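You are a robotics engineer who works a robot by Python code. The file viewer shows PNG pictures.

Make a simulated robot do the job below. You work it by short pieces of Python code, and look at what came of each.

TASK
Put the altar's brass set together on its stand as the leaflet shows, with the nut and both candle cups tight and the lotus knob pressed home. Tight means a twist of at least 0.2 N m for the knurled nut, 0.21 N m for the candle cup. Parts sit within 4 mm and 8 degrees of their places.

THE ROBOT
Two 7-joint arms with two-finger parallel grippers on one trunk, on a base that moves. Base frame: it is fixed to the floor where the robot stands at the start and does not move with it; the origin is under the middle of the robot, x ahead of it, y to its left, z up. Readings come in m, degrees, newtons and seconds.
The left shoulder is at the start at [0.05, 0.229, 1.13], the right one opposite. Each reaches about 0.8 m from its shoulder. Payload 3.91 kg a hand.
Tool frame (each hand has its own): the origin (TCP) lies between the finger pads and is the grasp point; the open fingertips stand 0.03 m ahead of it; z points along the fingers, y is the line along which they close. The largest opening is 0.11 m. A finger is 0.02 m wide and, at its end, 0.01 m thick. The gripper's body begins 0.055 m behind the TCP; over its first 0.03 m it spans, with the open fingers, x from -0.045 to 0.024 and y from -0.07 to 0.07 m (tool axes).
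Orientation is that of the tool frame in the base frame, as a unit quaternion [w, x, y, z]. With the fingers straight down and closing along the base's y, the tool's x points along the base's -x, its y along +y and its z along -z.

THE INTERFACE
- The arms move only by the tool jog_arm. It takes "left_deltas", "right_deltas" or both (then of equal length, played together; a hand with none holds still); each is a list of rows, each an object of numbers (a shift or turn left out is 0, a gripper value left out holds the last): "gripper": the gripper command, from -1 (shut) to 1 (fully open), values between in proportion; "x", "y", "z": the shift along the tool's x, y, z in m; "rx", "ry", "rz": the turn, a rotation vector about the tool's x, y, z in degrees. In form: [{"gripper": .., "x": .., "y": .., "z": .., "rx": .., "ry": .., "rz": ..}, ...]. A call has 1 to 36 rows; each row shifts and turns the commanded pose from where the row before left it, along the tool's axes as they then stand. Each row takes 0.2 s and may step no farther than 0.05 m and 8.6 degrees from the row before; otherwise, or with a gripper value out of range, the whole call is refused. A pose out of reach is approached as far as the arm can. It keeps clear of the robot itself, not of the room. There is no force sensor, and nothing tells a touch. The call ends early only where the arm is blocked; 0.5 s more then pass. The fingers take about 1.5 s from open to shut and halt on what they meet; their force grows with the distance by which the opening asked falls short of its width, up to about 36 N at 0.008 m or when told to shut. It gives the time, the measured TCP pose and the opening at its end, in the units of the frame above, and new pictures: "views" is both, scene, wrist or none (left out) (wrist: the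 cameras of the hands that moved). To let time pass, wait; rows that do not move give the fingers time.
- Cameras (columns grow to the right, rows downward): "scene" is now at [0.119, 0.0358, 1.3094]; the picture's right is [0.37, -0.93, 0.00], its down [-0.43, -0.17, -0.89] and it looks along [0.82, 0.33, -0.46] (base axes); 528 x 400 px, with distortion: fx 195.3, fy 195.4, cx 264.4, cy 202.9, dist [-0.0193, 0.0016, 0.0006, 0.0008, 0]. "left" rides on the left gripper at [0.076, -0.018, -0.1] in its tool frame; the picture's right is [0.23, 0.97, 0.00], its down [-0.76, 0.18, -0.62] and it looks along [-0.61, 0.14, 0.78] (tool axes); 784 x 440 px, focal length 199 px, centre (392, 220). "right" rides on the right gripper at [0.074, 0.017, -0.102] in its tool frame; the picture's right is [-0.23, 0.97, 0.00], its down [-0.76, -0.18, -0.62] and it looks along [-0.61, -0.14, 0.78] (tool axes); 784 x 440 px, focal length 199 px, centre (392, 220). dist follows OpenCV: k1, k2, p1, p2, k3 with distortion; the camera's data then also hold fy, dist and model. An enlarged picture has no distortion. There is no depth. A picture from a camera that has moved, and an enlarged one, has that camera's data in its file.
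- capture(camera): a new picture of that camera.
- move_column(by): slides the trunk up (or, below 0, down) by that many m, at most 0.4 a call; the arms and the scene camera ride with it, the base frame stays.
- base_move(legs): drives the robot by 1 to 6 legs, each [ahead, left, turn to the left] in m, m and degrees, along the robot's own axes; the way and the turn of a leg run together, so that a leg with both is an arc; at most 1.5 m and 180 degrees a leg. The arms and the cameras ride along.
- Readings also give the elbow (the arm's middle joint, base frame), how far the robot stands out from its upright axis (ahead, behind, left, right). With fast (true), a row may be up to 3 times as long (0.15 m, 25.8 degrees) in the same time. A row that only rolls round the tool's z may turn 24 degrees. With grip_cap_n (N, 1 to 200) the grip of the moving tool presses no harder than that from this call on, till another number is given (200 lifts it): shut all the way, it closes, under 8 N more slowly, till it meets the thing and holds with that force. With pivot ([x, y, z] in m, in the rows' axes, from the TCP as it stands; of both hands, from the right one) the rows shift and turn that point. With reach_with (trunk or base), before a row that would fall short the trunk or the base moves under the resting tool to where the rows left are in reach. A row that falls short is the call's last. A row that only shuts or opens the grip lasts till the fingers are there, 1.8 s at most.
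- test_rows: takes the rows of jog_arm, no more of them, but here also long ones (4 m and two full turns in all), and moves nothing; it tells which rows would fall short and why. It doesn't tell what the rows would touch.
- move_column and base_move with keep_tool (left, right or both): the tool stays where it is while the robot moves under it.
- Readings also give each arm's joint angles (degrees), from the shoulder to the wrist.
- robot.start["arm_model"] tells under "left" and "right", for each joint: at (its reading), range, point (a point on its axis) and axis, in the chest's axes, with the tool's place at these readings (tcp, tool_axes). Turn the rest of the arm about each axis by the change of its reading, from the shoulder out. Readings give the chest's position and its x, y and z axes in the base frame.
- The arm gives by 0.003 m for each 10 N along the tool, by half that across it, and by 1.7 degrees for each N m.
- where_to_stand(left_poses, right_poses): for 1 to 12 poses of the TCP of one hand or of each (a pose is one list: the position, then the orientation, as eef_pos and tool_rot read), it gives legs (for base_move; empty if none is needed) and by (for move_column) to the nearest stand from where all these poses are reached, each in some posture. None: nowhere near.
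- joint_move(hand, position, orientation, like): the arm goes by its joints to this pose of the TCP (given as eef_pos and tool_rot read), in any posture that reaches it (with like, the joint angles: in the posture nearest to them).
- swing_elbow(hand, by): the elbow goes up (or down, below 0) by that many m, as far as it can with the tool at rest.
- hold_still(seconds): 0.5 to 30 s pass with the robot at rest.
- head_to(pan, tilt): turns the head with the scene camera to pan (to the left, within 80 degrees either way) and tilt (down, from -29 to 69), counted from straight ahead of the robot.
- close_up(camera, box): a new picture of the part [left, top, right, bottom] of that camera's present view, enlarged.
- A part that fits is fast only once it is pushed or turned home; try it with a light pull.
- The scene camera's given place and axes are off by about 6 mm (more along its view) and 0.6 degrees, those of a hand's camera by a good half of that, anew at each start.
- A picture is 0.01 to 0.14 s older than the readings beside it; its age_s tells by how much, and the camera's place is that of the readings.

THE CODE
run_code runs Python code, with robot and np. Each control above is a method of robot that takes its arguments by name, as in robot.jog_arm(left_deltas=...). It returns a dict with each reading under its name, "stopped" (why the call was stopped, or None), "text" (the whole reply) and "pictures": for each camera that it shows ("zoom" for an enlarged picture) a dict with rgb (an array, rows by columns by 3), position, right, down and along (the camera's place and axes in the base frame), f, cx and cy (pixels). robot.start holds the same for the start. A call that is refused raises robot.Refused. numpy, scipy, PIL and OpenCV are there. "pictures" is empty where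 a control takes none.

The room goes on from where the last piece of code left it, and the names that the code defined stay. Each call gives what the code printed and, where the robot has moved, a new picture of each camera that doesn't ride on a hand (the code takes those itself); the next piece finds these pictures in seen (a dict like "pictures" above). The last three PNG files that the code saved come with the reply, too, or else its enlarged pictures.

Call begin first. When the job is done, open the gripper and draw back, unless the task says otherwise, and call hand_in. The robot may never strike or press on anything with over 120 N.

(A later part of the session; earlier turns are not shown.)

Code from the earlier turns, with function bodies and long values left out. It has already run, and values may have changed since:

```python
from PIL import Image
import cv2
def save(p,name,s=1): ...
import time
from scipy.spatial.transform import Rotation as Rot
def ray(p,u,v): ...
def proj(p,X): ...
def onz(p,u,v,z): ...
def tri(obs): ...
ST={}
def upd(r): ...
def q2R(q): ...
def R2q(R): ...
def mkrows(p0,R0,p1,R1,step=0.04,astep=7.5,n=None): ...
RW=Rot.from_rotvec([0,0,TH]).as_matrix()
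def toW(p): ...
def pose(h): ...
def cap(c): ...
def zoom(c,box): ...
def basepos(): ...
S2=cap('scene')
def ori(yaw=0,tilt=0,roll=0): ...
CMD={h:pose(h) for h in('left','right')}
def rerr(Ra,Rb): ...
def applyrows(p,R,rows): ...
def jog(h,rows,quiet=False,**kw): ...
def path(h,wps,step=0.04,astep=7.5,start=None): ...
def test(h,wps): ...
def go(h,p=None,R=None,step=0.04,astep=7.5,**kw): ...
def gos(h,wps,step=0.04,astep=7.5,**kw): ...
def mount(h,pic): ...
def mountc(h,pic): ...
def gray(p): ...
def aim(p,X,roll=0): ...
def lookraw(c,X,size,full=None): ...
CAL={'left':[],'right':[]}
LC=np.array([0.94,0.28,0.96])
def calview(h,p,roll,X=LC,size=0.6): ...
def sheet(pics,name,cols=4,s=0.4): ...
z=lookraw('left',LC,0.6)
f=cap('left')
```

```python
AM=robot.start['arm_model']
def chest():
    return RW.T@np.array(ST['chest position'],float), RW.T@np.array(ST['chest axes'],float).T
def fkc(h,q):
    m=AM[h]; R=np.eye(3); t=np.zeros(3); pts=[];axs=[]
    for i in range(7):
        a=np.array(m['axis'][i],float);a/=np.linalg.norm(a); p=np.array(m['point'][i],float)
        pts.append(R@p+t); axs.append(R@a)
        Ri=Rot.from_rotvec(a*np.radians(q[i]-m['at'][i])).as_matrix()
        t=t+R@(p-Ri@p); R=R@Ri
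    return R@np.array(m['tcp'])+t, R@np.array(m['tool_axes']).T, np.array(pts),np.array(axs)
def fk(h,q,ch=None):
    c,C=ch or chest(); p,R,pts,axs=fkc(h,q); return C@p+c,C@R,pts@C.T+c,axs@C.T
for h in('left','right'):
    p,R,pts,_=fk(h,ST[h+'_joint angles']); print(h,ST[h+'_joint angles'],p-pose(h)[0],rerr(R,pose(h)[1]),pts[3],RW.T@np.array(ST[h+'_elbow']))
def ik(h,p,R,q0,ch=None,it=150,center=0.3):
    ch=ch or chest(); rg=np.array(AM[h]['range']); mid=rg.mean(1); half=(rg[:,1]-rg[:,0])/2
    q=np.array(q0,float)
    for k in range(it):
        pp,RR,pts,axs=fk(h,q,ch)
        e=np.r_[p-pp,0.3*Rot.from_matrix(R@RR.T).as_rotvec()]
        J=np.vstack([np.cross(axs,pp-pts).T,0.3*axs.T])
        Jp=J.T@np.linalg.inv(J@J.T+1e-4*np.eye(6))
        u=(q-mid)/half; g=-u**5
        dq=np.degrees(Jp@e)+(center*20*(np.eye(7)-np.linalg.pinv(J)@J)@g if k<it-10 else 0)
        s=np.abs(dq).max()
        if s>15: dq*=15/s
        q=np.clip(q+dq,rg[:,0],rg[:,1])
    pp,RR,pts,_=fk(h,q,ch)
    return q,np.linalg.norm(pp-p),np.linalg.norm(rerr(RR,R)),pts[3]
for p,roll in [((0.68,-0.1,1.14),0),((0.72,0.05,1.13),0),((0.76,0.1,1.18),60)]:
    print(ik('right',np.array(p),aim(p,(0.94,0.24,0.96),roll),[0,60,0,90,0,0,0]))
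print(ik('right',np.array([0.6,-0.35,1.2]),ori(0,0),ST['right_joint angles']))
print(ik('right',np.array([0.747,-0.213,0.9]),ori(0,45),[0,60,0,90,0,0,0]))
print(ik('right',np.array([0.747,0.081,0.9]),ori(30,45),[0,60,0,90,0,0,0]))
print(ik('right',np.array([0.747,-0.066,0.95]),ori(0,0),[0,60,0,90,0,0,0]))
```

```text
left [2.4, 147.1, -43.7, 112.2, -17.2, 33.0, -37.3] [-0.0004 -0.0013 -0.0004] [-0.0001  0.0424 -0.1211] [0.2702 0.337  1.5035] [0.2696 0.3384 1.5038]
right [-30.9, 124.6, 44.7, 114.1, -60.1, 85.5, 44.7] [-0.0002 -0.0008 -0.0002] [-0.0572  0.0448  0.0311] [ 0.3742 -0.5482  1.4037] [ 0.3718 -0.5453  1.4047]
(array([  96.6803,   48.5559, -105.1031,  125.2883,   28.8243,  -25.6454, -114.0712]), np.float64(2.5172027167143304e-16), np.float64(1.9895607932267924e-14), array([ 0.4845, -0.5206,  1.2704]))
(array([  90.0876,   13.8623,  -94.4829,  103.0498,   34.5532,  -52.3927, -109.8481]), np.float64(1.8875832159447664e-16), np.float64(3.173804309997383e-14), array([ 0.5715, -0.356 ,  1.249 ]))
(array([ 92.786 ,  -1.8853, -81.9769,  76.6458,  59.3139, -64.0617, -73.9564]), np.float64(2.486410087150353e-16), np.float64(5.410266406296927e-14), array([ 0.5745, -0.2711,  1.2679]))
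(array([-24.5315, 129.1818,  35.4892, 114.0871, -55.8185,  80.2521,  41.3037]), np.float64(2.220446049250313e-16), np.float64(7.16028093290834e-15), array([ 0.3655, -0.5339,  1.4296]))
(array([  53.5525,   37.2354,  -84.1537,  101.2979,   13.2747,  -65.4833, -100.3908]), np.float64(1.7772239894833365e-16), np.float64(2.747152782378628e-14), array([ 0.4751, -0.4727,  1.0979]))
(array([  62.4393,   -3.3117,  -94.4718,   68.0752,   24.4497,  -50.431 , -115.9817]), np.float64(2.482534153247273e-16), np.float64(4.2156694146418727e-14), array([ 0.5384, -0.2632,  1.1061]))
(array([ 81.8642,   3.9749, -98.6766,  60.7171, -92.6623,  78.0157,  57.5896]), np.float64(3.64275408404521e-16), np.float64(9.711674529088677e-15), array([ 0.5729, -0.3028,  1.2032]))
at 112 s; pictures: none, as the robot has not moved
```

```python
def jm(h,p,R,like=None):
    p=np.array(p,float)
    kw=dict(hand=h,position=[float(v) for v in RW@p],orientation=R2q(RW@R))
    if like is not None: kw['like']=[float(v) for v in like]
    r=upd(robot.joint_move(**kw)); CMD[h]=(p,R.copy())
    pp,RR=pose(h); print(h,'jm',pp,np.round((pp-p)*1000,1),np.round(rerr(RR,R),2),ST[h+'_joint angles'],r['stopped'],'t',ST['t'])
    if r['stopped']: print(r['text']); CMD[h]=(pp,RR); raise RuntimeError('stopped')
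    return r
def elbow(h): return RW.T@np.array(ST[h+'_elbow'])
for h,p,R in [('right',(0.62,-0.28,1.17),ori(20,40)),('left',(0.58,0.40,1.17),ori(0,30))]:
    for q0 in ([40,60,-60,100,0,0,0],[40,60,-60,100,-60,60,0],[20,80,-30,100,-60,60,30]):
        print(h,ik(h,np.array(p),R,q0))
```

```text
right (array([ 170.    ,   23.0863, -147.    ,  144.    ,  -10.8604,   -0.1685,  -16.6862]), np.float64(0.19407269070732955), np.float64(33.29879542567904), array([ 0.3326, -0.4125,  1.5322]))
right (array([  87.0379,   71.3541,  -70.2786,  139.4862, -107.8244,   75.114 ,   50.0855]), np.float64(1.1102230246251565e-16), np.float64(2.184560973179651e-14), array([ 0.3828, -0.5886,  1.2507]))
right (array([  82.6409,   70.7734,  -65.4837,  139.4858, -108.2184,   76.6201,   49.5802]), np.float64(2.0014830212433605e-16), np.float64(1.9784808435819114e-14), array([ 0.385 , -0.5876,  1.243 ]))
left (array([ 83.9126, 106.2502, -68.2379, 120.4969, -88.3741,  73.8649,  15.9585]), np.float64(2.2887833992611187e-16), np.float64(9.294745154045244e-15), array([0.1987, 0.46  , 1.2649]))
left (array([ 51.5764, 113.635 , -45.6263, 120.4994, -80.5795,  60.5128,  14.5623]), np.float64(2.2887833992611187e-16), np.float64(2.7590538075947202e-14), array([0.188 , 0.4469, 1.3303]))
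left (array([ 46.9675, 115.5992, -43.101 , 120.4996, -78.7548,  57.7306,  13.9714]), np.float64(0.0), np.float64(1.2717710457420583e-14), array([0.1875, 0.4426, 1.344 ]))
at 112 s; pictures: none, as the robot has not moved
```

```python
rng=np.random.default_rng(0)
def postures(h,p,R,n=14,fam=None,show=True):
    rg=np.array(AM[h]['range']); out=[]
    for k in range(n):
        q0=np.array([rng.uniform(0,110),rng.uniform(10,110),rng.uniform(-110,20),rng.uniform(50,120),rng.uniform(-140,140),rng.uniform(-90,90),rng.uniform(-140,140)])
        if fam=='B': q0[4:]=[-100,60,rng.uniform(-120,120)]
        if fam=='A': q0[4:]=[60,-60,rng.uniform(-120,120)]
        q,e,er,el=ik(h,np.array(p,float),R,q0,it=70,center=0.6)
        if e<1e-3 and er<0.3:
            mg=np.minimum(q-rg[:,0],rg[:,1]-q)
            if not any(np.abs(q-o[0]).max()<20 for o in out): out.append((q,mg.min(),el))
    out.sort(key=lambda o:-o[1])
    if show:
        for o in out[:4]: print(np.round(o[0]),round(o[1]),np.round(o[2],2))
    return out
p=(0.72,0.0,1.16); R=aim(p,(0.94,0.24,0.96),0)
o=postures('right',p,R,fam='B')
jm('right',p,R,o[0][0])
```

```text
[  86.   25.  -84.  108. -132.   50.   49.] 32 [ 0.55 -0.41  1.23]
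right jm [0.72   0.0005 1.1605] [-0.   0.5  0.5] [ 0.06 -0.05 -0.04] [83.8, 24.7, -81.3, 108.4, -132.6, 51.8, 47.1] None t 116.4
at 116 s; pictures: scene
```

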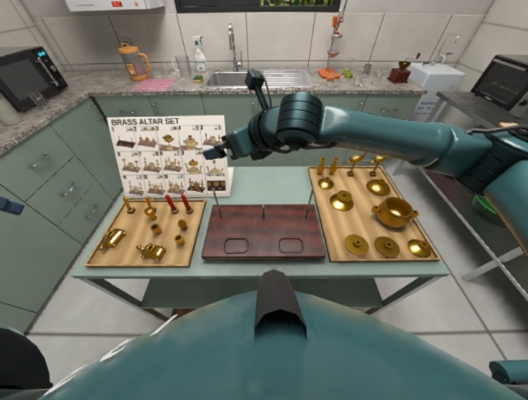

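```python
for p,roll in [((0.72,0.0,1.15),0),((0.72,0.07,1.14),-45),((0.72,0.07,1.14),-90),((0.74,0.12,1.15),-130),((0.70,0.14,1.13),-45),((0.66,0.16,1.12),0),((0.72,0.07,1.14),50),((0.72,0.07,1.14),95),((0.77,0.12,1.16),90),((0.78,0.12,1.18),45),((0.80,0.1,1.18),0),((0.78,0.12,1.17),-60),((0.64,0.14,1.1),-20),((0.74,0.16,1.1),0),((0.8,0.0,1.13),0)]:
    calview('right',p,roll,X=np.array([0.94,0.24,0.96]))
sheet(CAL['right'],'a.png'); print(ST['right_joint angles'])
```

```text
(0.72, 0.0, 1.15) 0 [0.  0.9 0.6] [-0.03 -0.16 -0.11]
(0.72, 0.07, 1.14) -45 [ 0.2 -0.1 -0.6] [-0.07  0.13 -0.16]
(0.72, 0.07, 1.14) -90 [ 0.7  0.9 -0.4] [-0.13 -0.25 -0.06]
(0.74, 0.12, 1.15) -130 [ 0.2 -0.1  0.3] [ 0.08 -0.13 -0.05]
(0.7, 0.14, 1.13) -45 [0.7 0.1 0.3] [-0.03 -0.27  0.06]
(0.66, 0.16, 1.12) 0 [-0.  -0.1 -0.2] [ 0.   -0.35  0.32]
(0.72, 0.07, 1.14) 50 [ 2.  -0.5 -0.9] [ 0.12 -0.11 -0.3 ]
(0.72, 0.07, 1.14) 95 [ 0.5 -0.6 -1.1] [-0.13  0.04  0.25]
(0.77, 0.12, 1.16) 90 [-0.8  0.4  0.1] [-0.09 -0.21  0.09]
(0.78, 0.12, 1.18) 45 [-0.6  0.6  0.1] [-0.19 -0.17 -0.16]
(0.8, 0.1, 1.18) 0 [-0.2 -0.2  0.8] [-0.01 -0.14 -0.25]
(0.78, 0.12, 1.17) -60 [-0.7  0.7 -0.6] [-0.05  0.12  0.06]
(0.64, 0.14, 1.1) -20 [0.2 1.  1.8] [ 0.22 -0.29  0.11]
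(0.74, 0.16, 1.1) 0 [ 0.3 -1.6 -1.2] [-0.03 -0.11 -0.08]
(0.8, 0.0, 1.13) 0 [-0.6 -1.9  1.8] [-0.   0.1  0. ]
[91.8, 21.8, -96.0, 84.4, -92.7, 26.3, 5.8]
at 153 s; pictures: scene, a.png
```

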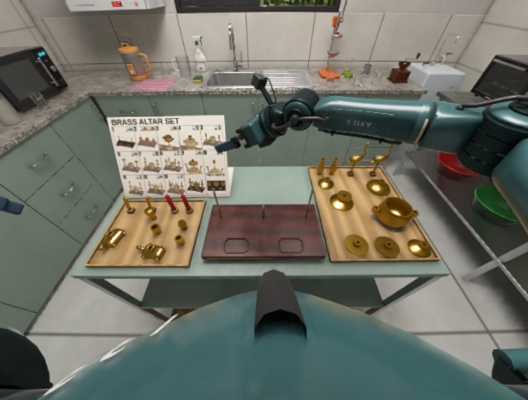

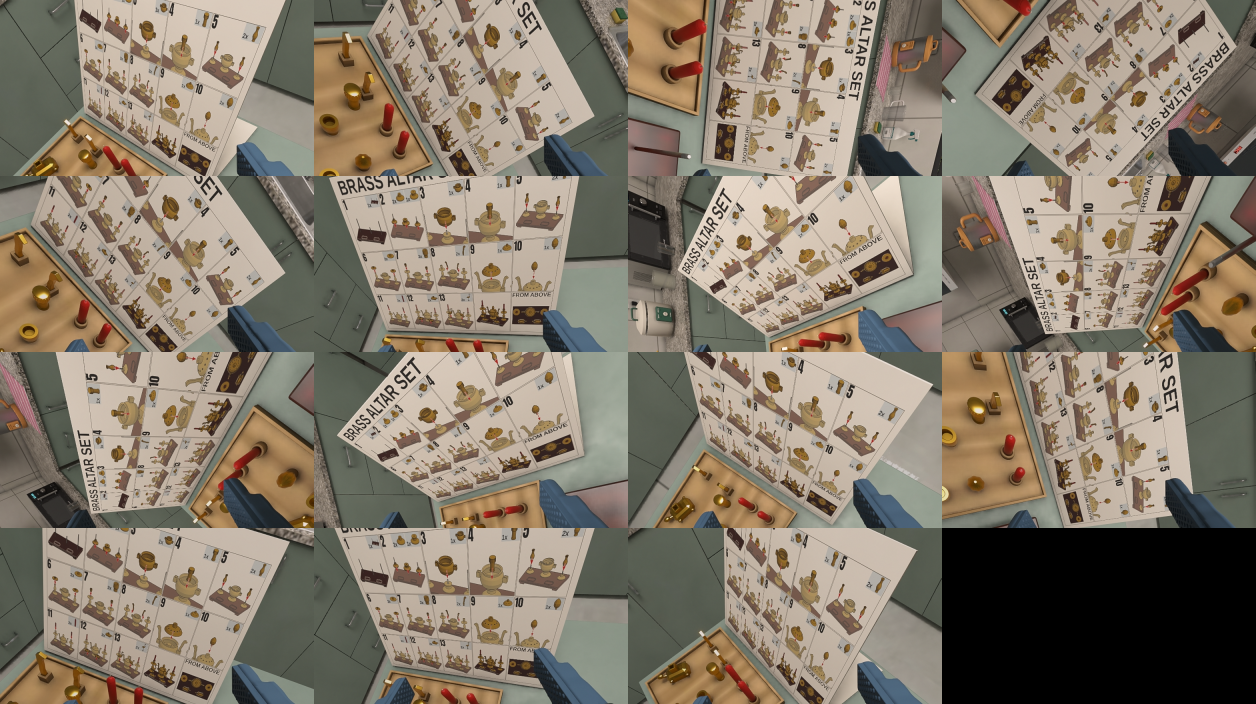

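```python
from scipy.optimize import least_squares
go('right',(0.68,-0.25,1.17),ori(20,40))
upd(robot.hold_still(seconds=1))
SZ=lookraw('scene',(0.94,0.27,0.96),0.6)
O=np.array([1.0,0.50,1.10]);U=np.array([0,-1.,0]);V=np.array([0.885-1.0,0,0.82-1.10]);V/=np.linalg.norm(V)
PS=0.0005;PW,PH=900,640
def Kmat(p): return np.array([[p['f'],0,p['cx']],[0,p.get('fy',p['f']),p['cy']],[0,0,1.]])
def Rc(p): return np.stack([p['right'],p['down'],p['along']],1)
def Hplane(p,O,U,V,s): return Kmat(p)@Rc(p).T@np.stack([U*s,V*s,O-p['position']],1)
def rect(p,H,size): return cv2.warpPerspective(p['rgb'],H,size,flags=cv2.INTER_CUBIC|cv2.WARP_INVERSE_MAP)
views=[('left',v) for v in CAL['left']]+[('right',v) for v in CAL['right']]+[('scene',SZ)]
sift=cv2.SIFT_create(4000,contrastThreshold=0.02)
Hs=[Hplane(v,O,U,V,PS) for _,v in views]
ims=[cv2.cvtColor(rect(v,H,(PW,PH)),cv2.COLOR_RGB2GRAY) for (_,v),H in zip(views,Hs)]
refi=9
kr,dr=sift.detectAndCompute(ims[refi],None)
pts0=cv2.goodFeaturesToTrack(ims[refi],400,0.02,15)
OBS=[]
for i,im in enumerate(ims):
    k,d=sift.detectAndCompute(im,None)
    m=[a for a,b in cv2.BFMatcher().knnMatch(dr,d,k=2) if a.distance<0.8*b.distance]
    A=np.float32([kr[a.queryIdx].pt for a in m]);B=np.float32([k[a.trainIdx].pt for a in m])
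    ok=np.linalg.norm(A-B,axis=1)<70
    Hh,inl=cv2.findHomography(A[ok],B[ok],cv2.RANSAC,1.5)
    H2=Hs[i]@Hh
    im2=cv2.cvtColor(rect(views[i][1],H2,(PW,PH)),cv2.COLOR_RGB2GRAY)
    def nrm(a):
        a=cv2.GaussianBlur(a.astype(np.float32),(0,0),1.2); b=a-cv2.GaussianBlur(a,(0,0),8); b/=np.sqrt(cv2.GaussianBlur(b*b,(0,0),12))+3; return np.clip(128+45*b,0,255).astype(np.uint8)
    p1,s,e=cv2.calcOpticalFlowPyrLK(nrm(ims[refi]),nrm(im2),pts0,None,winSize=(25,25),maxLevel=0)
    g=(s[:,0]==1)&(e[:,0]<12)&(np.linalg.norm((p1-pts0)[:,0],axis=1)<2)
    a=cv2.perspectiveTransform(pts0[g].astype(float),Hs[refi])[:,0]; b=cv2.perspectiveTransform(p1[g].astype(float),H2)[:,0]
    Hf,inl2=cv2.findHomography(a,b,cv2.RANSAC,0.6); inl2=inl2[:,0]==1
    OBS.append((a[inl2],b[inl2]))
    print(i,views[i][0],int(inl.sum()),g.sum(),inl2.sum(),round(float(np.std(cv2.perspectiveTransform(a[inl2][None],Hf)[0]-b[inl2])),2),end=' | ')
sheet([np.stack([i]*3,-1) for i in ims],'a.png',cols=6,s=0.25)
```

```text
right at [ 0.6795 -0.25    1.1685] err mm [-0.5  0.  -1.5] deg [ 0.22 -0.03 -0.25] open 0.1101 t 155.8
0 left 1174 339 338 0.08 | 1 left 855 302 300 0.07 | 2 left 731 275 272 0.09 | 3 left 873 288 287 0.08 | 4 left 777 320 320 0.08 | 5 left 845 279 279 0.08 | 6 left 798 257 255 0.08 | 7 left 639 332 330 0.08 | 8 left 1165 321 319 0.07 | 9 left 3696 388 388 0.0 | 10 left 889 307 307 0.08 | 11 left 571 244 244 0.09 | 12 left 625 302 300 0.1 | 13 left 745 267 265 0.1 | 14 left 689 310 308 0.08 | 15 right 645 341 338 0.09 | 16 right 642 299 299 0.09 | 17 right 562 260 259 0.1 | 18 right 534 264 262 0.1 | 19 right 627 302 302 0.09 | 20 right 644 331 329 0.09 | 21 right 579 321 319 0.09 | 22 right 517 303 299 0.12 | 23 right 519 303 302 0.11 | 24 right 577 324 322 0.09 | 25 right 681 332 331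 0.09 | 26 right 591 272 272 0.1 | 27 right 722 344 341 0.09 | 28 right 667 323 320 0.09 | 29 right 499 311 311 0.11 | 30 scene 799 344 343 0.08 |
at 157 s; pictures: scene, a.png
```

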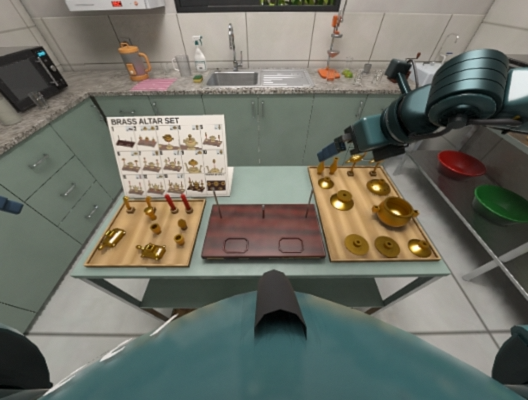

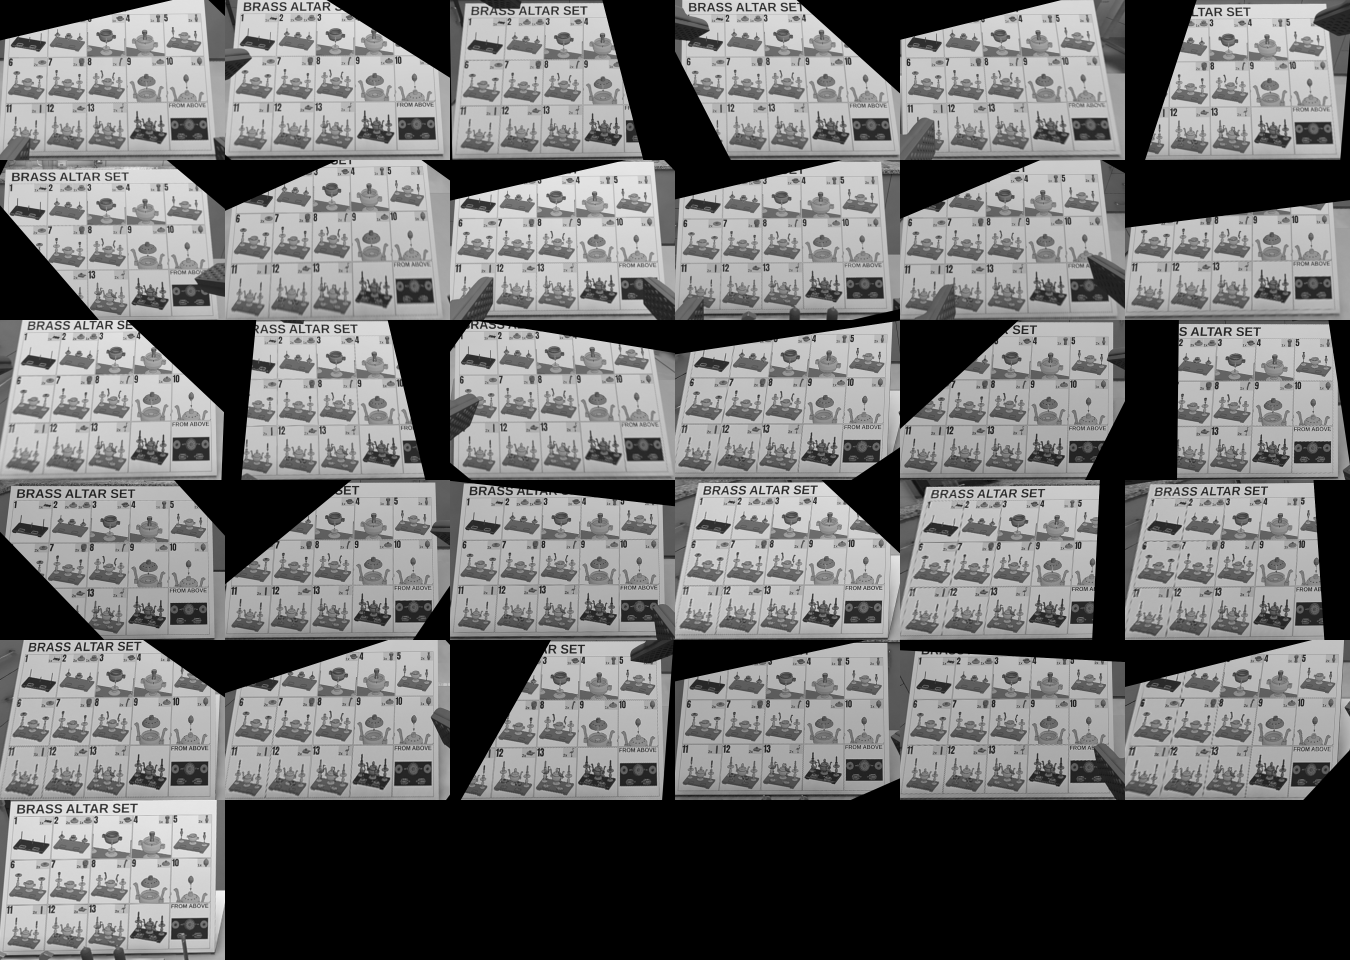

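```python
def orth(M):
    u,s,vt=np.linalg.svd(M); return u@vt
def ex(v): return Rot.from_rotvec(v).as_matrix()
def lg(R): return Rot.from_matrix(R).as_rotvec()
N=len(views)
G=[(v['position'],orth(Rc(v))) for _,v in views]
MN={}
for h in('left','right'):
    ms=[(v['tcp'][1].T@(v['position']-v['tcp'][0]),v['tcp'][1].T@Rc(v)) for v in CAL[h]]
    MN[h]=(np.mean([m[0] for m in ms],0),orth(np.mean([m[1] for m in ms],0)))
    print(h,MN[h][0],np.std([m[0] for m in ms],0))
sub=[(a[::4]+0.5,b[::4]+0.5) for a,b in OBS]
n0=np.cross(U,V)
def unpack(x):
    cams=[(G[i][0]+x[6*i:6*i+3],G[i][1]@ex(x[6*i+3:6*i+6])) for i in range(N)]
    k=6*N; n=n0+x[k]*U+x[k+1]*V; n=n/np.linalg.norm(n); d=n@LC+x[k+2]
    E={'left':(x[k+3:k+6],ex(x[k+6:k+9])),'right':(x[k+9:k+12],ex(x[k+12:k+15]))}
    return cams,n,d,E
def res(x,parts=False):
    cams,n,d,E=unpack(x); out=[];pr=[]
    Kr=np.linalg.inv(Kmat(views[refi][1])); cr,Rr=cams[refi]
    for i in range(N):
        h,v=views[i]; c,R=cams[i]
        if i!=refi:
            a,b=sub[i]; D=(Rr@Kr@np.c_[a,np.ones(len(a))].T).T; X=cr+D*((d-n@cr)/(D@n))[:,None]
            y=(Kmat(v)@R.T@(X-c).T).T; out.append(((y[:,:2]/y[:,2:]-b)/0.3).ravel())
        if h!='scene':
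            Rg=R@E[h][1].T; pg=c-Rg@E[h][0]
            Rt=Rg@MN[h][1].T; pt=pg-Rt@MN[h][0]
            pr.append(np.r_[(pg-G[i][0])*1000,np.degrees(lg(Rg@G[i][1].T)),(pt-v['tcp'][0])*1000,np.degrees(lg(Rt@v['tcp'][1].T)),(pt-v['cmd'][0])*1000,np.degrees(lg(Rt@v['cmd'][1].T))])
    pr=np.array(pr)
    if parts: return np.concatenate(out)*0.3,pr
    return np.r_[np.concatenate(out),(pr[:,:12]/np.repeat([0.5,0.06,0.6,0.1],3)).ravel()]
t0=time.time(); sol=least_squares(res,np.zeros(6*N+15),x_scale=1e-3,method='lm'); print(time.time()-t0)
cams,nL,dL,E=unpack(sol.x); o,pr=res(sol.x,True)
print('px rms',o.std()); print('std',pr.std(0)); print('mean L',pr[:15].mean(0),'\nmean R',pr[15:].mean(0))
cov=np.linalg.inv(sol.jac.T@sol.jac); print('sd',np.sqrt(np.diag(cov))[-12:]*1000)
for h in E: print(h,E[h][0]*1000,np.degrees(lg(E[h][1])))
E['scene']=(G[-1][1].T@(cams[-1][0]-G[-1][0]),G[-1][1].T@cams[-1][1]); print(E['scene'][0]*1000,np.degrees(lg(E['scene'][1])))
MT={h:(MN[h][0]+MN[h][1]@E[h][0],MN[h][1]@E[h][1]) for h in MN}; print(MT)
```

```text
left [ 0.0751 -0.0182 -0.0998] [0.001  0.0011 0.0005]
right [ 0.0732  0.0168 -0.1023] [0.001  0.0007 0.0007]
27.863033771514893
px rms 0.09009742710287699
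std [0.4661 0.4135 0.6446 0.0419 0.0334 0.0457 0.6372 0.4284 0.4842 0.0713 0.0556 0.0571 0.8505 0.7448 0.8339 0.1151 0.1405 0.1415]
mean L [ 0.025  -0.0566  0.1233 -0.0075  0.0018 -0.0107 -0.1332  0.1071 -0.1837  0.0024 -0.0063  0.0014  0.8146 -0.3128 -1.457   0.0195 -0.0211 -0.1133] 
mean R [ 0.2362 -0.1145  0.1781  0.0034 -0.0094 -0.0049 -0.243   0.1394 -0.2502  0.0107 -0.0035  0.0054 -0.1223  0.1011 -0.1969 -0.0117 -0.1238 -0.0125]
sd [0.1638 0.4141 0.6886 0.3732 0.4262 0.4938 0.1541 0.4541 0.7726 0.3321 0.4395 0.5045]
left [4.2762 6.3135 6.7769] [ 0.1956 -0.2544 -0.0563]
right [3.4875 0.1273 0.3098] [-0.331  -0.4071 -0.2469]
[-6.5717  0.4603  4.1982] [-0.3356  0.188   0.3837]
{'left': (array([ 0.0671, -0.0119, -0.0985]), array([[ 0.2258, -0.763 , -0.6056],
       [ 0.9742,  0.1792,  0.1374],
       [ 0.0037, -0.621 ,  0.7838]])), 'right': (array([ 0.0721,  0.0202, -0.1022]), array([[-0.228 , -0.759 , -0.6098],
       [ 0.9736, -0.172 , -0.1499],
       [ 0.0089, -0.6279,  0.7782]]))}
at 157 s; pictures: none, as the robot has not moved
```

```python
def fix(c,p):
    p=dict(p); Rg=orth(Rc(p)); pg=np.array(p['position'])
    if c!='scene':
        pt,Rt=pose(c); Rt2=Rg@MN[c][1].T
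        Rf=ex(0.25*lg(Rt@Rt2.T))@Rt2
        pf=0.5*(pt+pg-Rf@MN[c][0])
        p['tcp']=(pf,Rf); p['cmd']=CMD[c]
        R=Rf@MT[c][1]; pos=pf+Rf@MT[c][0]
    else:
        R=Rg@E[c][1]; pos=pg+Rg@E[c][0]
    p['position']=pos;p['right'],p['down'],p['along']=R.T; p['cam']=c
    return p
def snap(c): return fix(c,cap(c))
def zm(c,box): return fix(c,zoom(c,box))
def look(c,X,size,full=None):
    full=full or snap(c)
    return fix(c,lookraw(c,X,size,full))
def tcp(h): return snap(h)['tcp']
def draw(p,polys=(),pts=(),s=1.0,col=(0,255,0)):
    im=cv2.resize(p['rgb'],None,fx=s,fy=s,interpolation=cv2.INTER_CUBIC) if s!=1 else p['rgb'].copy()
    for k,P in enumerate(polys):
        c=col
        if isinstance(P,tuple): P,c=P
        P=np.array(P); 
        if ((P-p['position'])@p['along']).min()<0.005: continue
        uv=proj(p,P)*s-0.5
        cv2.polylines(im,[np.round(uv*16).astype(np.int32)],False,c,1,cv2.LINE_AA,4)
    for X in pts:
        uv=proj(p,X)*s-0.5; cv2.drawMarker(im,tuple(int(round(a)) for a in uv),(255,0,255),cv2.MARKER_CROSS,9,1)
    return im
def circ(c,r,n=48,R=np.eye(3)):
    a=np.linspace(0,2*np.pi,n+1); return np.array(c)+np.c_[r*np.cos(a),r*np.sin(a),0*a]@R.T
def fingers(p,h):
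    t,R=p['tcp'] if p.get('cam')==h else pose(h); w=ST[h+'_opening']/2; out=[]
    for sg in(1,-1):
        for P in([[.01,w,-.04],[.01,w,.03],[-.01,w,.03],[-.01,w,-.04]],[[.01,w,.03],[.01,w+.01,.03],[.01,w+.01,0.0]]):
            out.append((np.array(P)*[1,sg,1])@R.T+t)
    return out
ims=[]
for h in('left','right'):
    f=snap(h); t,R=f['tcp']
    for sg in(-1,1):
        z=look(h,t+R@[0,sg*0.055,0.015],0.05,f); ims.append(draw(z,fingers(z,h)))
sheet(ims,'a.png',cols=2,s=1)
```

```text
at 157 s; pictures: a.png
```

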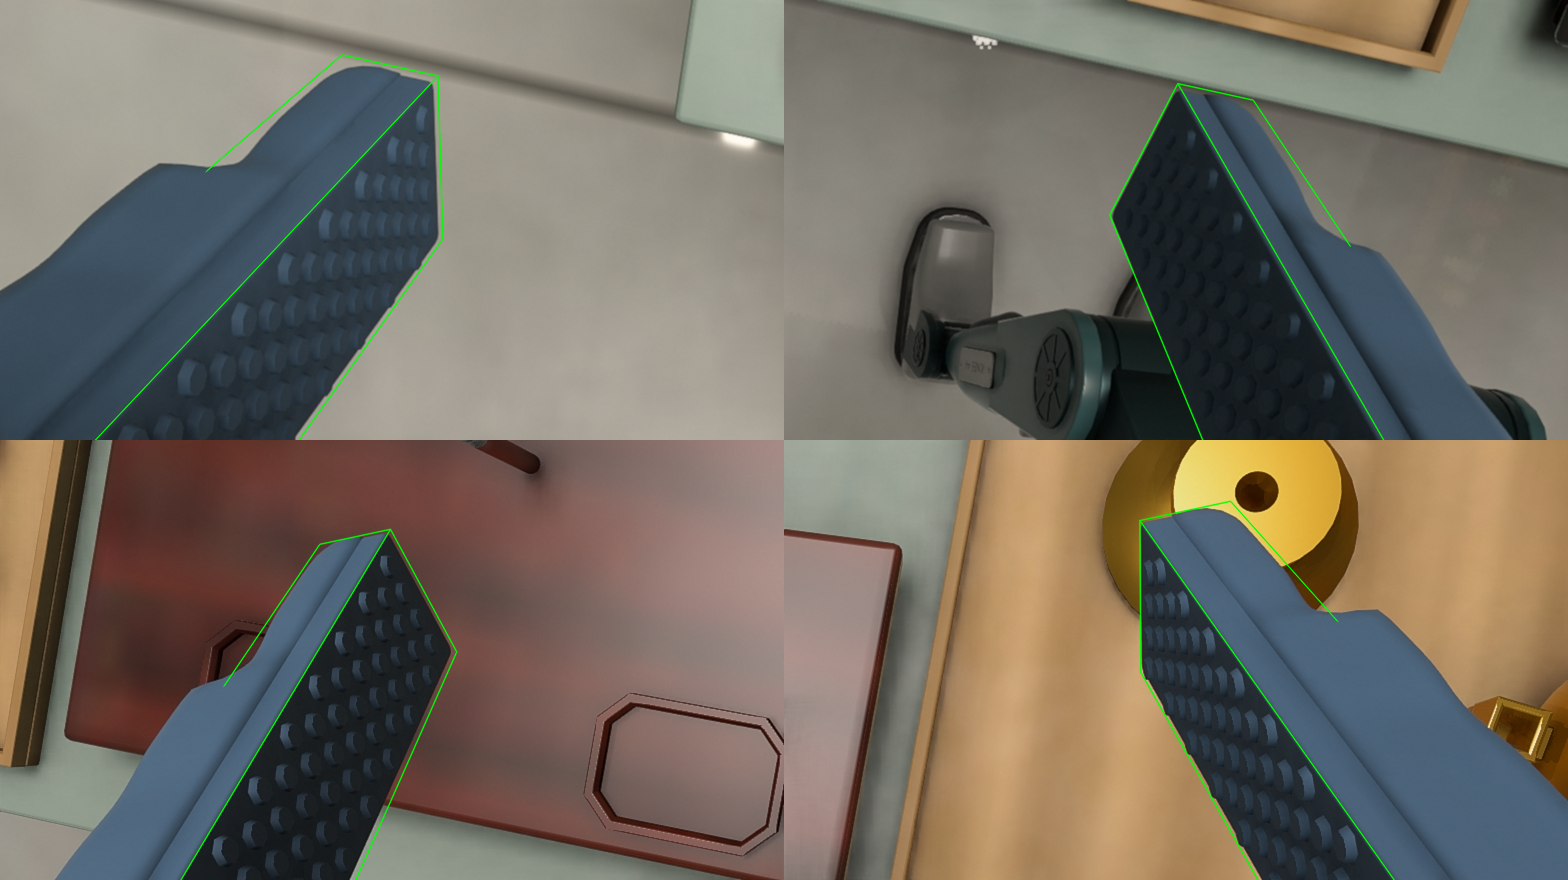

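```python
f=snap('left'); t,R=f['tcp']; zs=[look('left',t+R@[0,sg*0.055,0.015],0.05,f) for sg in(-1,1)]
obs=[(0,[.01,-.0551,.03],(433,83)),(0,[-.01,-.0551,.03],(440,238)),(1,[.01,.0551,.03],(395,86)),(1,[-.01,.0551,.03],(329,217))]
def rr(d):
    o=[]
    for k,P,uv in obs:
        z=dict(zs[k]); t,R=z['tcp']; z['position']=z['position']+R@d; o+=list((proj(z,t+R@np.array(P))-uv)/1.5)
    return np.r_[o,d/np.array([0.0004,0.0003,0.0008])]
s=least_squares(rr,np.zeros(3),x_scale=1e-3); print(s.x*1000,s.fun)
MT['left']=(MT['left'][0]+s.x,MT['left'][1])
Sc=snap('scene'); S2c=fix('scene',S2)
rough={'footA':(325.5,184),'ped':(342,203),'stem1':(320,173),'stem2':(332,173),'crane1':(351,175),'crane2':(373,175),'lid':(378,189),'bowl':(392,219),'dish1':(357,246),'dish2':(387,248),'footB':(419,248),
 'turt1':(114,240),'turt2':(154,253),'cup1':(157,232),'cup2':(180.5,243),'lotus':(183.5,228),'nut':(153,218),'ear1':(130,211),'ear2':(152,210),'cand1':(174,211),'cand2':(189,211)}
RP={k:onz(S2c,*v,0.825) for k,v in rough.items()}
for k,v in RP.items(): print(k,v)
V={}
def view(name,h,p,R,settle=0.6):
    t=test(h,[(p,R)])
    if not t.startswith('every'): print('skip',t[:300]); return None
    go(h,p,R); upd(robot.hold_still(seconds=settle)); V[name]=snap(h); return V[name]
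f=view('r1','right',(0.72,-0.42,1.06),ori(0,30))
save(f,'a.png',1.8)
```

```text
[-0.0452  0.073   0.8012] [ 1.153  -3.2991 -0.0258  2.4897  0.1948  0.2992 -1.4361  0.8342 -0.113   0.2434  1.0014]
footA [ 0.9407 -0.3297  0.825 ]
ped [ 0.832  -0.3706  0.825 ]
stem1 [ 1.0134 -0.3208  0.825 ]
stem2 [ 1.0129 -0.375   0.825 ]
crane1 [ 0.9984 -0.457   0.825 ]
crane2 [ 0.9977 -0.5562  0.825 ]
lid [ 0.9083 -0.543   0.825 ]
bowl [ 0.7524 -0.5324  0.825 ]
dish1 [ 0.6446 -0.3685  0.825 ]
dish2 [ 0.6359 -0.464   0.825 ]
footB [ 0.6342 -0.5692  0.825 ]
turt1 [0.6746 0.441  0.825 ]
turt2 [0.6261 0.2865 0.825 ]
cup1 [0.7055 0.305  0.825 ]
cup2 [0.6618 0.211  0.825 ]
lotus [0.7214 0.2168 0.825 ]
nut [0.7666 0.3416 0.825 ]
ear1 [0.8008 0.4427 0.825 ]
ear2 [0.8048 0.3596 0.825 ]
cand1 [0.799  0.2735 0.825 ]
cand2 [0.7984 0.2164 0.825 ]
right at [ 0.7213 -0.4185  1.0598] err mm [ 1.3  1.5 -0.2] deg [-0.02  0.13  0.21] open 0.1101 t 158.5
at 159 s; pictures: scene, a.png
```

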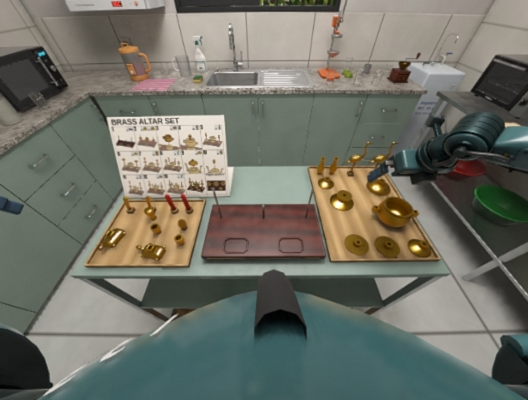

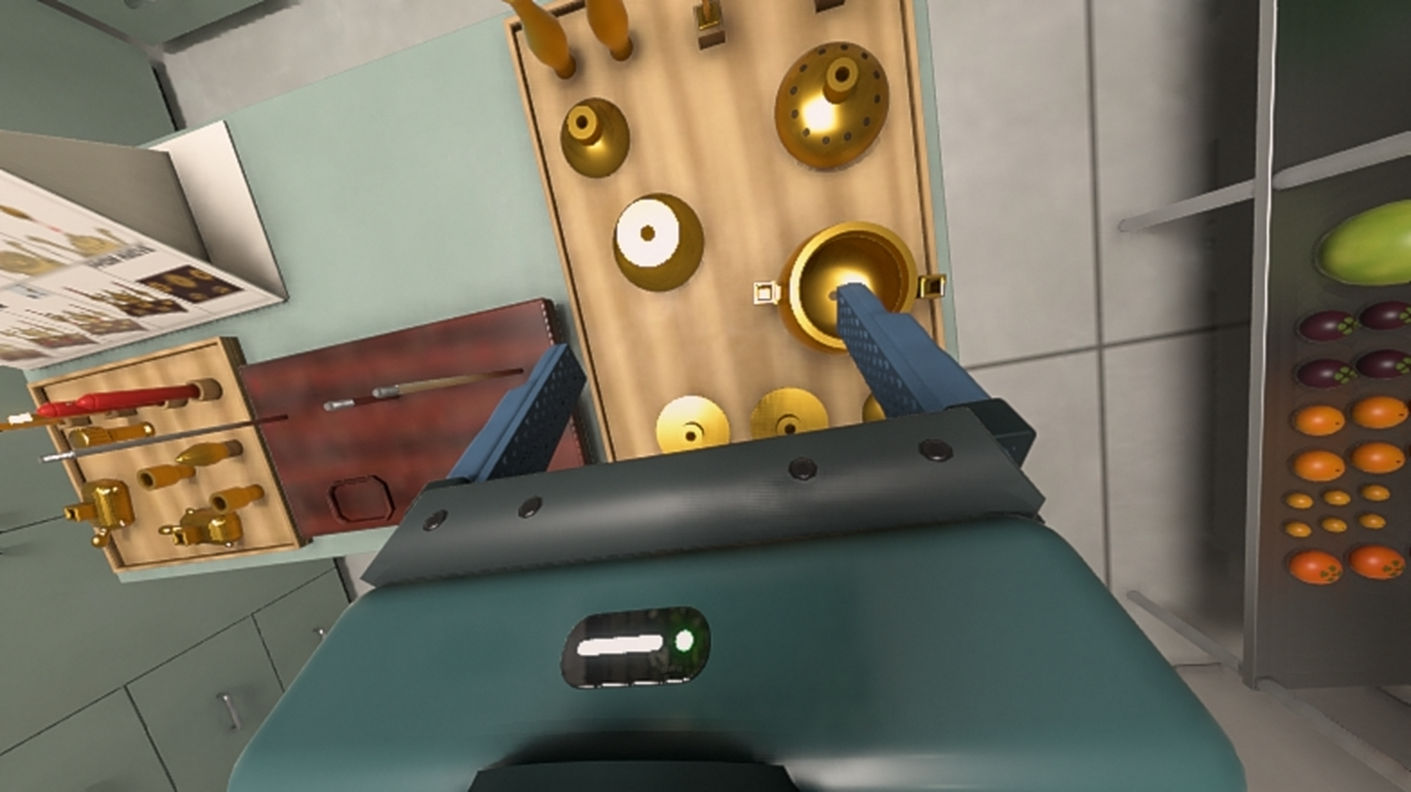

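```python
Z={}
RP.update(rodL=np.array([0.747,0.081,0.92]),rodC=np.array([0.747,-0.066,0.88]),rodR=np.array([0.747,-0.213,0.92]))
def shoot(h,names,tag,dz=0.025,size=0.2):
    f=snap(h)
    for n in names:
        X=RP[n]+[0,0,0 if n.startswith('rod') else dz]
        uv=proj(f,X); H,Wd=f['rgb'].shape[:2]
        if (X-f['position'])@f['along']>0.02 and 0<uv[0]<Wd and 0<uv[1]<(H if h=='scene' else 270):
            Z.setdefault(n,{})[tag]=look(h,X,size*(1.6 if n[:3] in('rod','cra') else 1),f)
RT=['footA','ped','stem1','stem2','crane1','crane2','lid','bowl','dish1','dish2','footB']
shoot('right',RT+['rodR','rodC','rodL'],'r1')
view('r2','right',(0.88,-0.42,1.07),ori(0,45)); shoot('right',RT,'r2')
view('r3','right',(0.62,-0.46,1.0),ori(-10,25)); shoot('right',RT,'r3')
view('r4','right',(0.70,-0.36,0.97),ori(-10,70)); shoot('right',RT,'r4')
sheet([V['r2'],V['r3'],V['r4']],'a.png',cols=2,s=1)
print(ST['right_joint angles'])
```

```text
right at [ 0.8805 -0.4204  1.0728] err mm [ 0.5 -0.4  2.8] deg [-0.01  0.17  0.12] open 0.1101 t 160.5
right at [ 0.6186 -0.461   0.9972] err mm [-1.4 -1.  -2.8] deg [0.26 0.07 0.06] open 0.1101 t 162.9
skip right hand would fall short: row 1 (row 1: joint 5 at its end (1 is at the shoulder); short by 0.065 m and 23.0 degrees; another posture of the arm reaches the last pose; with reach_with the robot looks for a place from which the rows are in reach)
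Traceback (most recent call last):
  File "code26", line 15, in <module>
    sheet([V['r2'],V['r3'],V['r4']],'a.png',cols=2,s=1)
                           ~^^^^^^
KeyError: 'r4'
at 163 s; pictures: scene, 381_zoom.png, 382_zoom.png, 383_zoom.png
```

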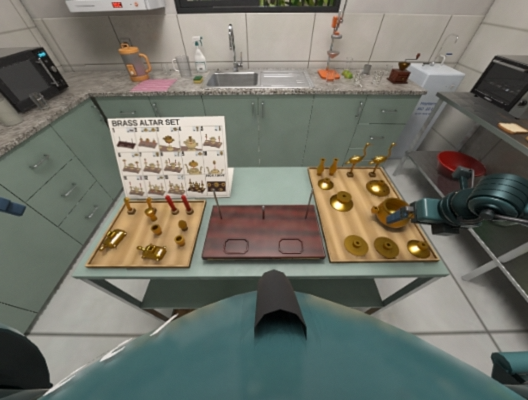

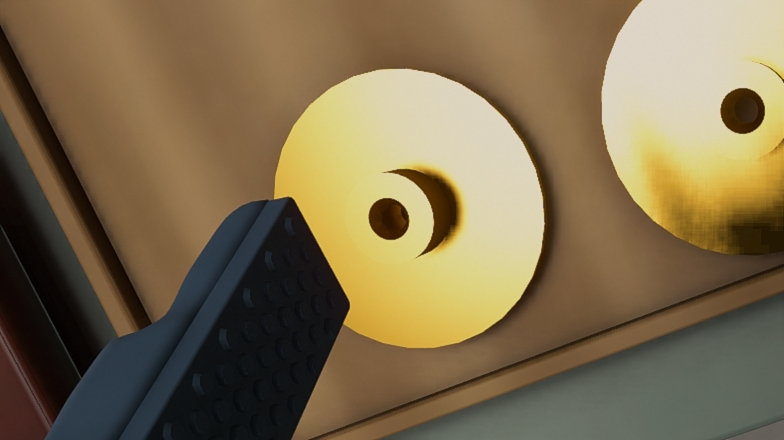

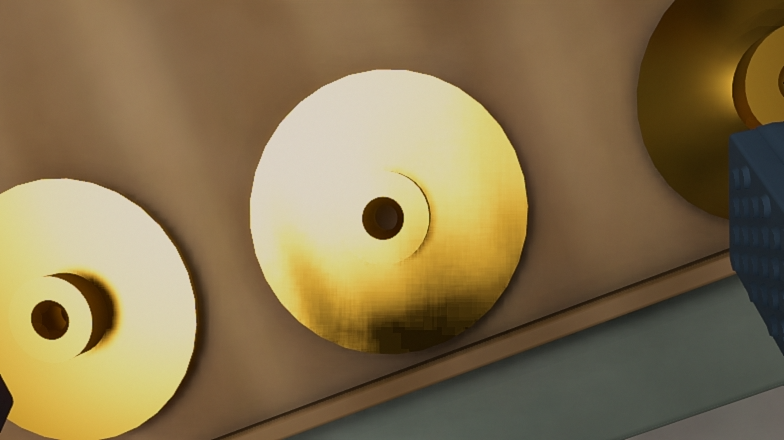

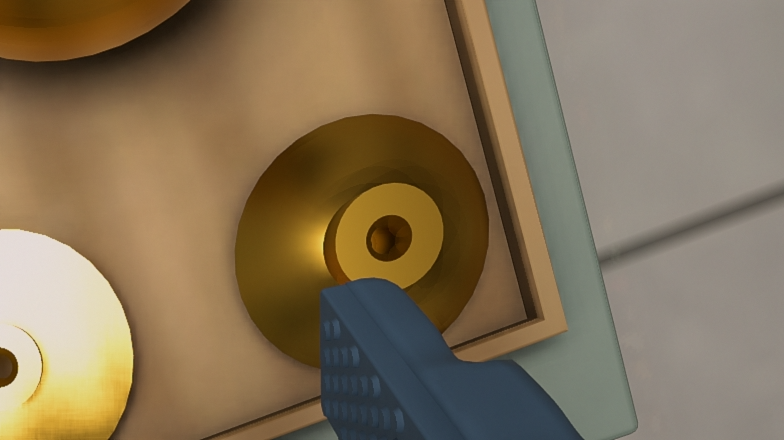

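```python
for n in RT: Z[n].pop('r4',None)
view('r5','right',(0.76,-0.30,1.06),ori(-20,45)); shoot('right',RT,'r5')
view('r6','right',(0.72,-0.14,1.07),ori(15,35)); shoot('right',['rodR','rodC','rodL','footA','ped','stem1'],'r6')
go('right',(0.62,-0.5,1.2),ori(0,25)); upd(robot.hold_still(seconds=0.6))
shoot('scene',list(RP),'s')
from scipy.ndimage import map_coordinates,gaussian_filter
def edgepts(p,P,Nn,rad,thr=3.0,pol=0):
    if '_g' not in p: p['_g']=gaussian_filter(p['rgb'].astype(np.float32),(0.8,0.8,0))
    g=p['_g']; ts=np.arange(-rad,rad+0.01,0.5)
    S=P[:,None,:]+ts[None,:,None]*Nn[:,None,:]-0.5
    v=np.stack([map_coordinates(g[...,c],[S[...,1],S[...,0]],order=1,mode='nearest') for c in range(3)],-1)
    d=np.gradient(v,axis=1)*2; m=np.linalg.norm(d,axis=2)
    if pol: m=m*(np.sign(d.sum(2))==pol)
    mm=m*np.exp(-0.5*(ts/rad)**2)[None]
    k=np.clip(mm.argmax(1),1,len(ts)-2); i=np.arange(len(P))
    a,b,c=m[i,k-1],m[i,k],m[i,k+1]; off=np.clip(0.5*(a-c)/np.where(np.abs(a-2*b+c)>1e-6,a-2*b+c,1),-1,1)
    t=ts[k]+off*0.5; H,Wd=g.shape[:2]
    ok=(b>thr)&(np.abs(t)<rad-0.6)&(P[:,0]>2)&(P[:,0]<Wd-2)&(P[:,1]>2)&(P[:,1]<H-2)
    return P+t[:,None]*Nn,ok
def fitcirc(pics,c,r,free='xyzr',rads=(0.003,0.0015,0.0008),pol=0,Rm=np.eye(3),arc=None,verb=True):
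    x=np.r_[c,r].astype(float); idx=['xyzr'.index(k) for k in free]
    for rad in rads:
        data=[]
        for p in pics:
            C=circ(x[:3],x[3],72,Rm)[:-1]; P=proj(p,C); T=np.roll(P,-1,0)-np.roll(P,1,0); T/=np.linalg.norm(T,axis=1)[:,None]
            Nn=np.c_[T[:,1],-T[:,0]]; Nn*=np.sign(((P-P.mean(0))*Nn).sum())
            sc=p['f']/((x[:3]-p['position'])@p['along'])
            Q,ok=edgepts(p,P,Nn,max(2.,rad*sc),pol=pol)
            if arc is not None:
                dv=p['position']-x[:3]; dv=dv@Rm; ang=np.linspace(0,2*np.pi,73)[:-1]-np.arctan2(dv[1],dv[0]); ok&=(np.cos(ang)>arc[0])&(np.cos(ang)<arc[1])
            data.append((p,Q,Nn,ok,sc))
        def f(y):
            xx=x.copy();xx[idx]=y
            return np.concatenate([(((proj(p,circ(xx[:3],xx[3],72,Rm)[:-1])-Q)*Nn).sum(1)/sc*1000)[ok] for p,Q,Nn,ok,sc in data])
        s=least_squares(f,x[idx],loss='soft_l1' if rad>0.001 else 'cauchy',f_scale=0.2,x_scale=1e-3); x[idx]=s.x
    if verb: print('circ',x[:3],'dia',round(x[3]*2000,1),'med',round(float(np.median(np.abs(s.fun))),2),'n',len(s.fun))
    return x[:3],x[3]
print({n:list(Z[n]) for n in Z})
sheet([Z['footA'][k] for k in('r1','r2','s')]+[Z['ped'][k] for k in('r1','r2','s')]+[Z['footB'][k] for k in('r3','s')],'a.png',cols=2,s=1)
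```

```text
right at [ 0.7595 -0.2996  1.0583] err mm [-0.5  0.4 -1.7] deg [ 0.1  -0.22 -0.2 ] open 0.1101 t 165.1
right at [ 0.7193 -0.1392  1.0682] err mm [-0.7  0.8 -1.8] deg [ 0.22  0.01 -0.07] open 0.1101 t 167.2
right at [ 0.6194 -0.5023  1.1986] err mm [-0.6 -2.3 -1.4] deg [ 0.1  -0.14  0.2 ] open 0.1101 t 170.4
{'footA': ['r1', 'r2', 'r5', 'r6', 's'], 'ped': ['r1', 'r2', 'r3', 'r5', 'r6', 's'], 'stem1': ['r1', 'r2', 'r5', 'r6', 's'], 'stem2': ['r1', 'r2', 'r5', 's'], 'crane1': ['r1', 'r2', 'r5', 's'], 'lid': ['r1', 'r2', 'r5', 's'], 'bowl': ['r1', 'r3', 'r5', 's'], 'dish1': ['r1', 'r3', 's'], 'dish2': ['r1', 'r3', 'r5', 's'], 'footB': ['r1', 'r3', 'r5', 's'], 'rodR': ['r1', 'r6', 's'], 'rodC': ['r1', 'r6', 's'], 'rodL': ['r1', 'r6', 's'], 'crane2': ['r2', 'r5', 's'], 'turt1': ['s'], 'turt2': ['s'], 'cup1': ['s'], 'cup2': ['s'], 'lotus': ['s'], 'nut': ['s'], 'ear1': ['s'], 'ear2': ['s'], 'cand1': ['s'], 'cand2': ['s']}
at 171 s; pictures: scene, a.png
```

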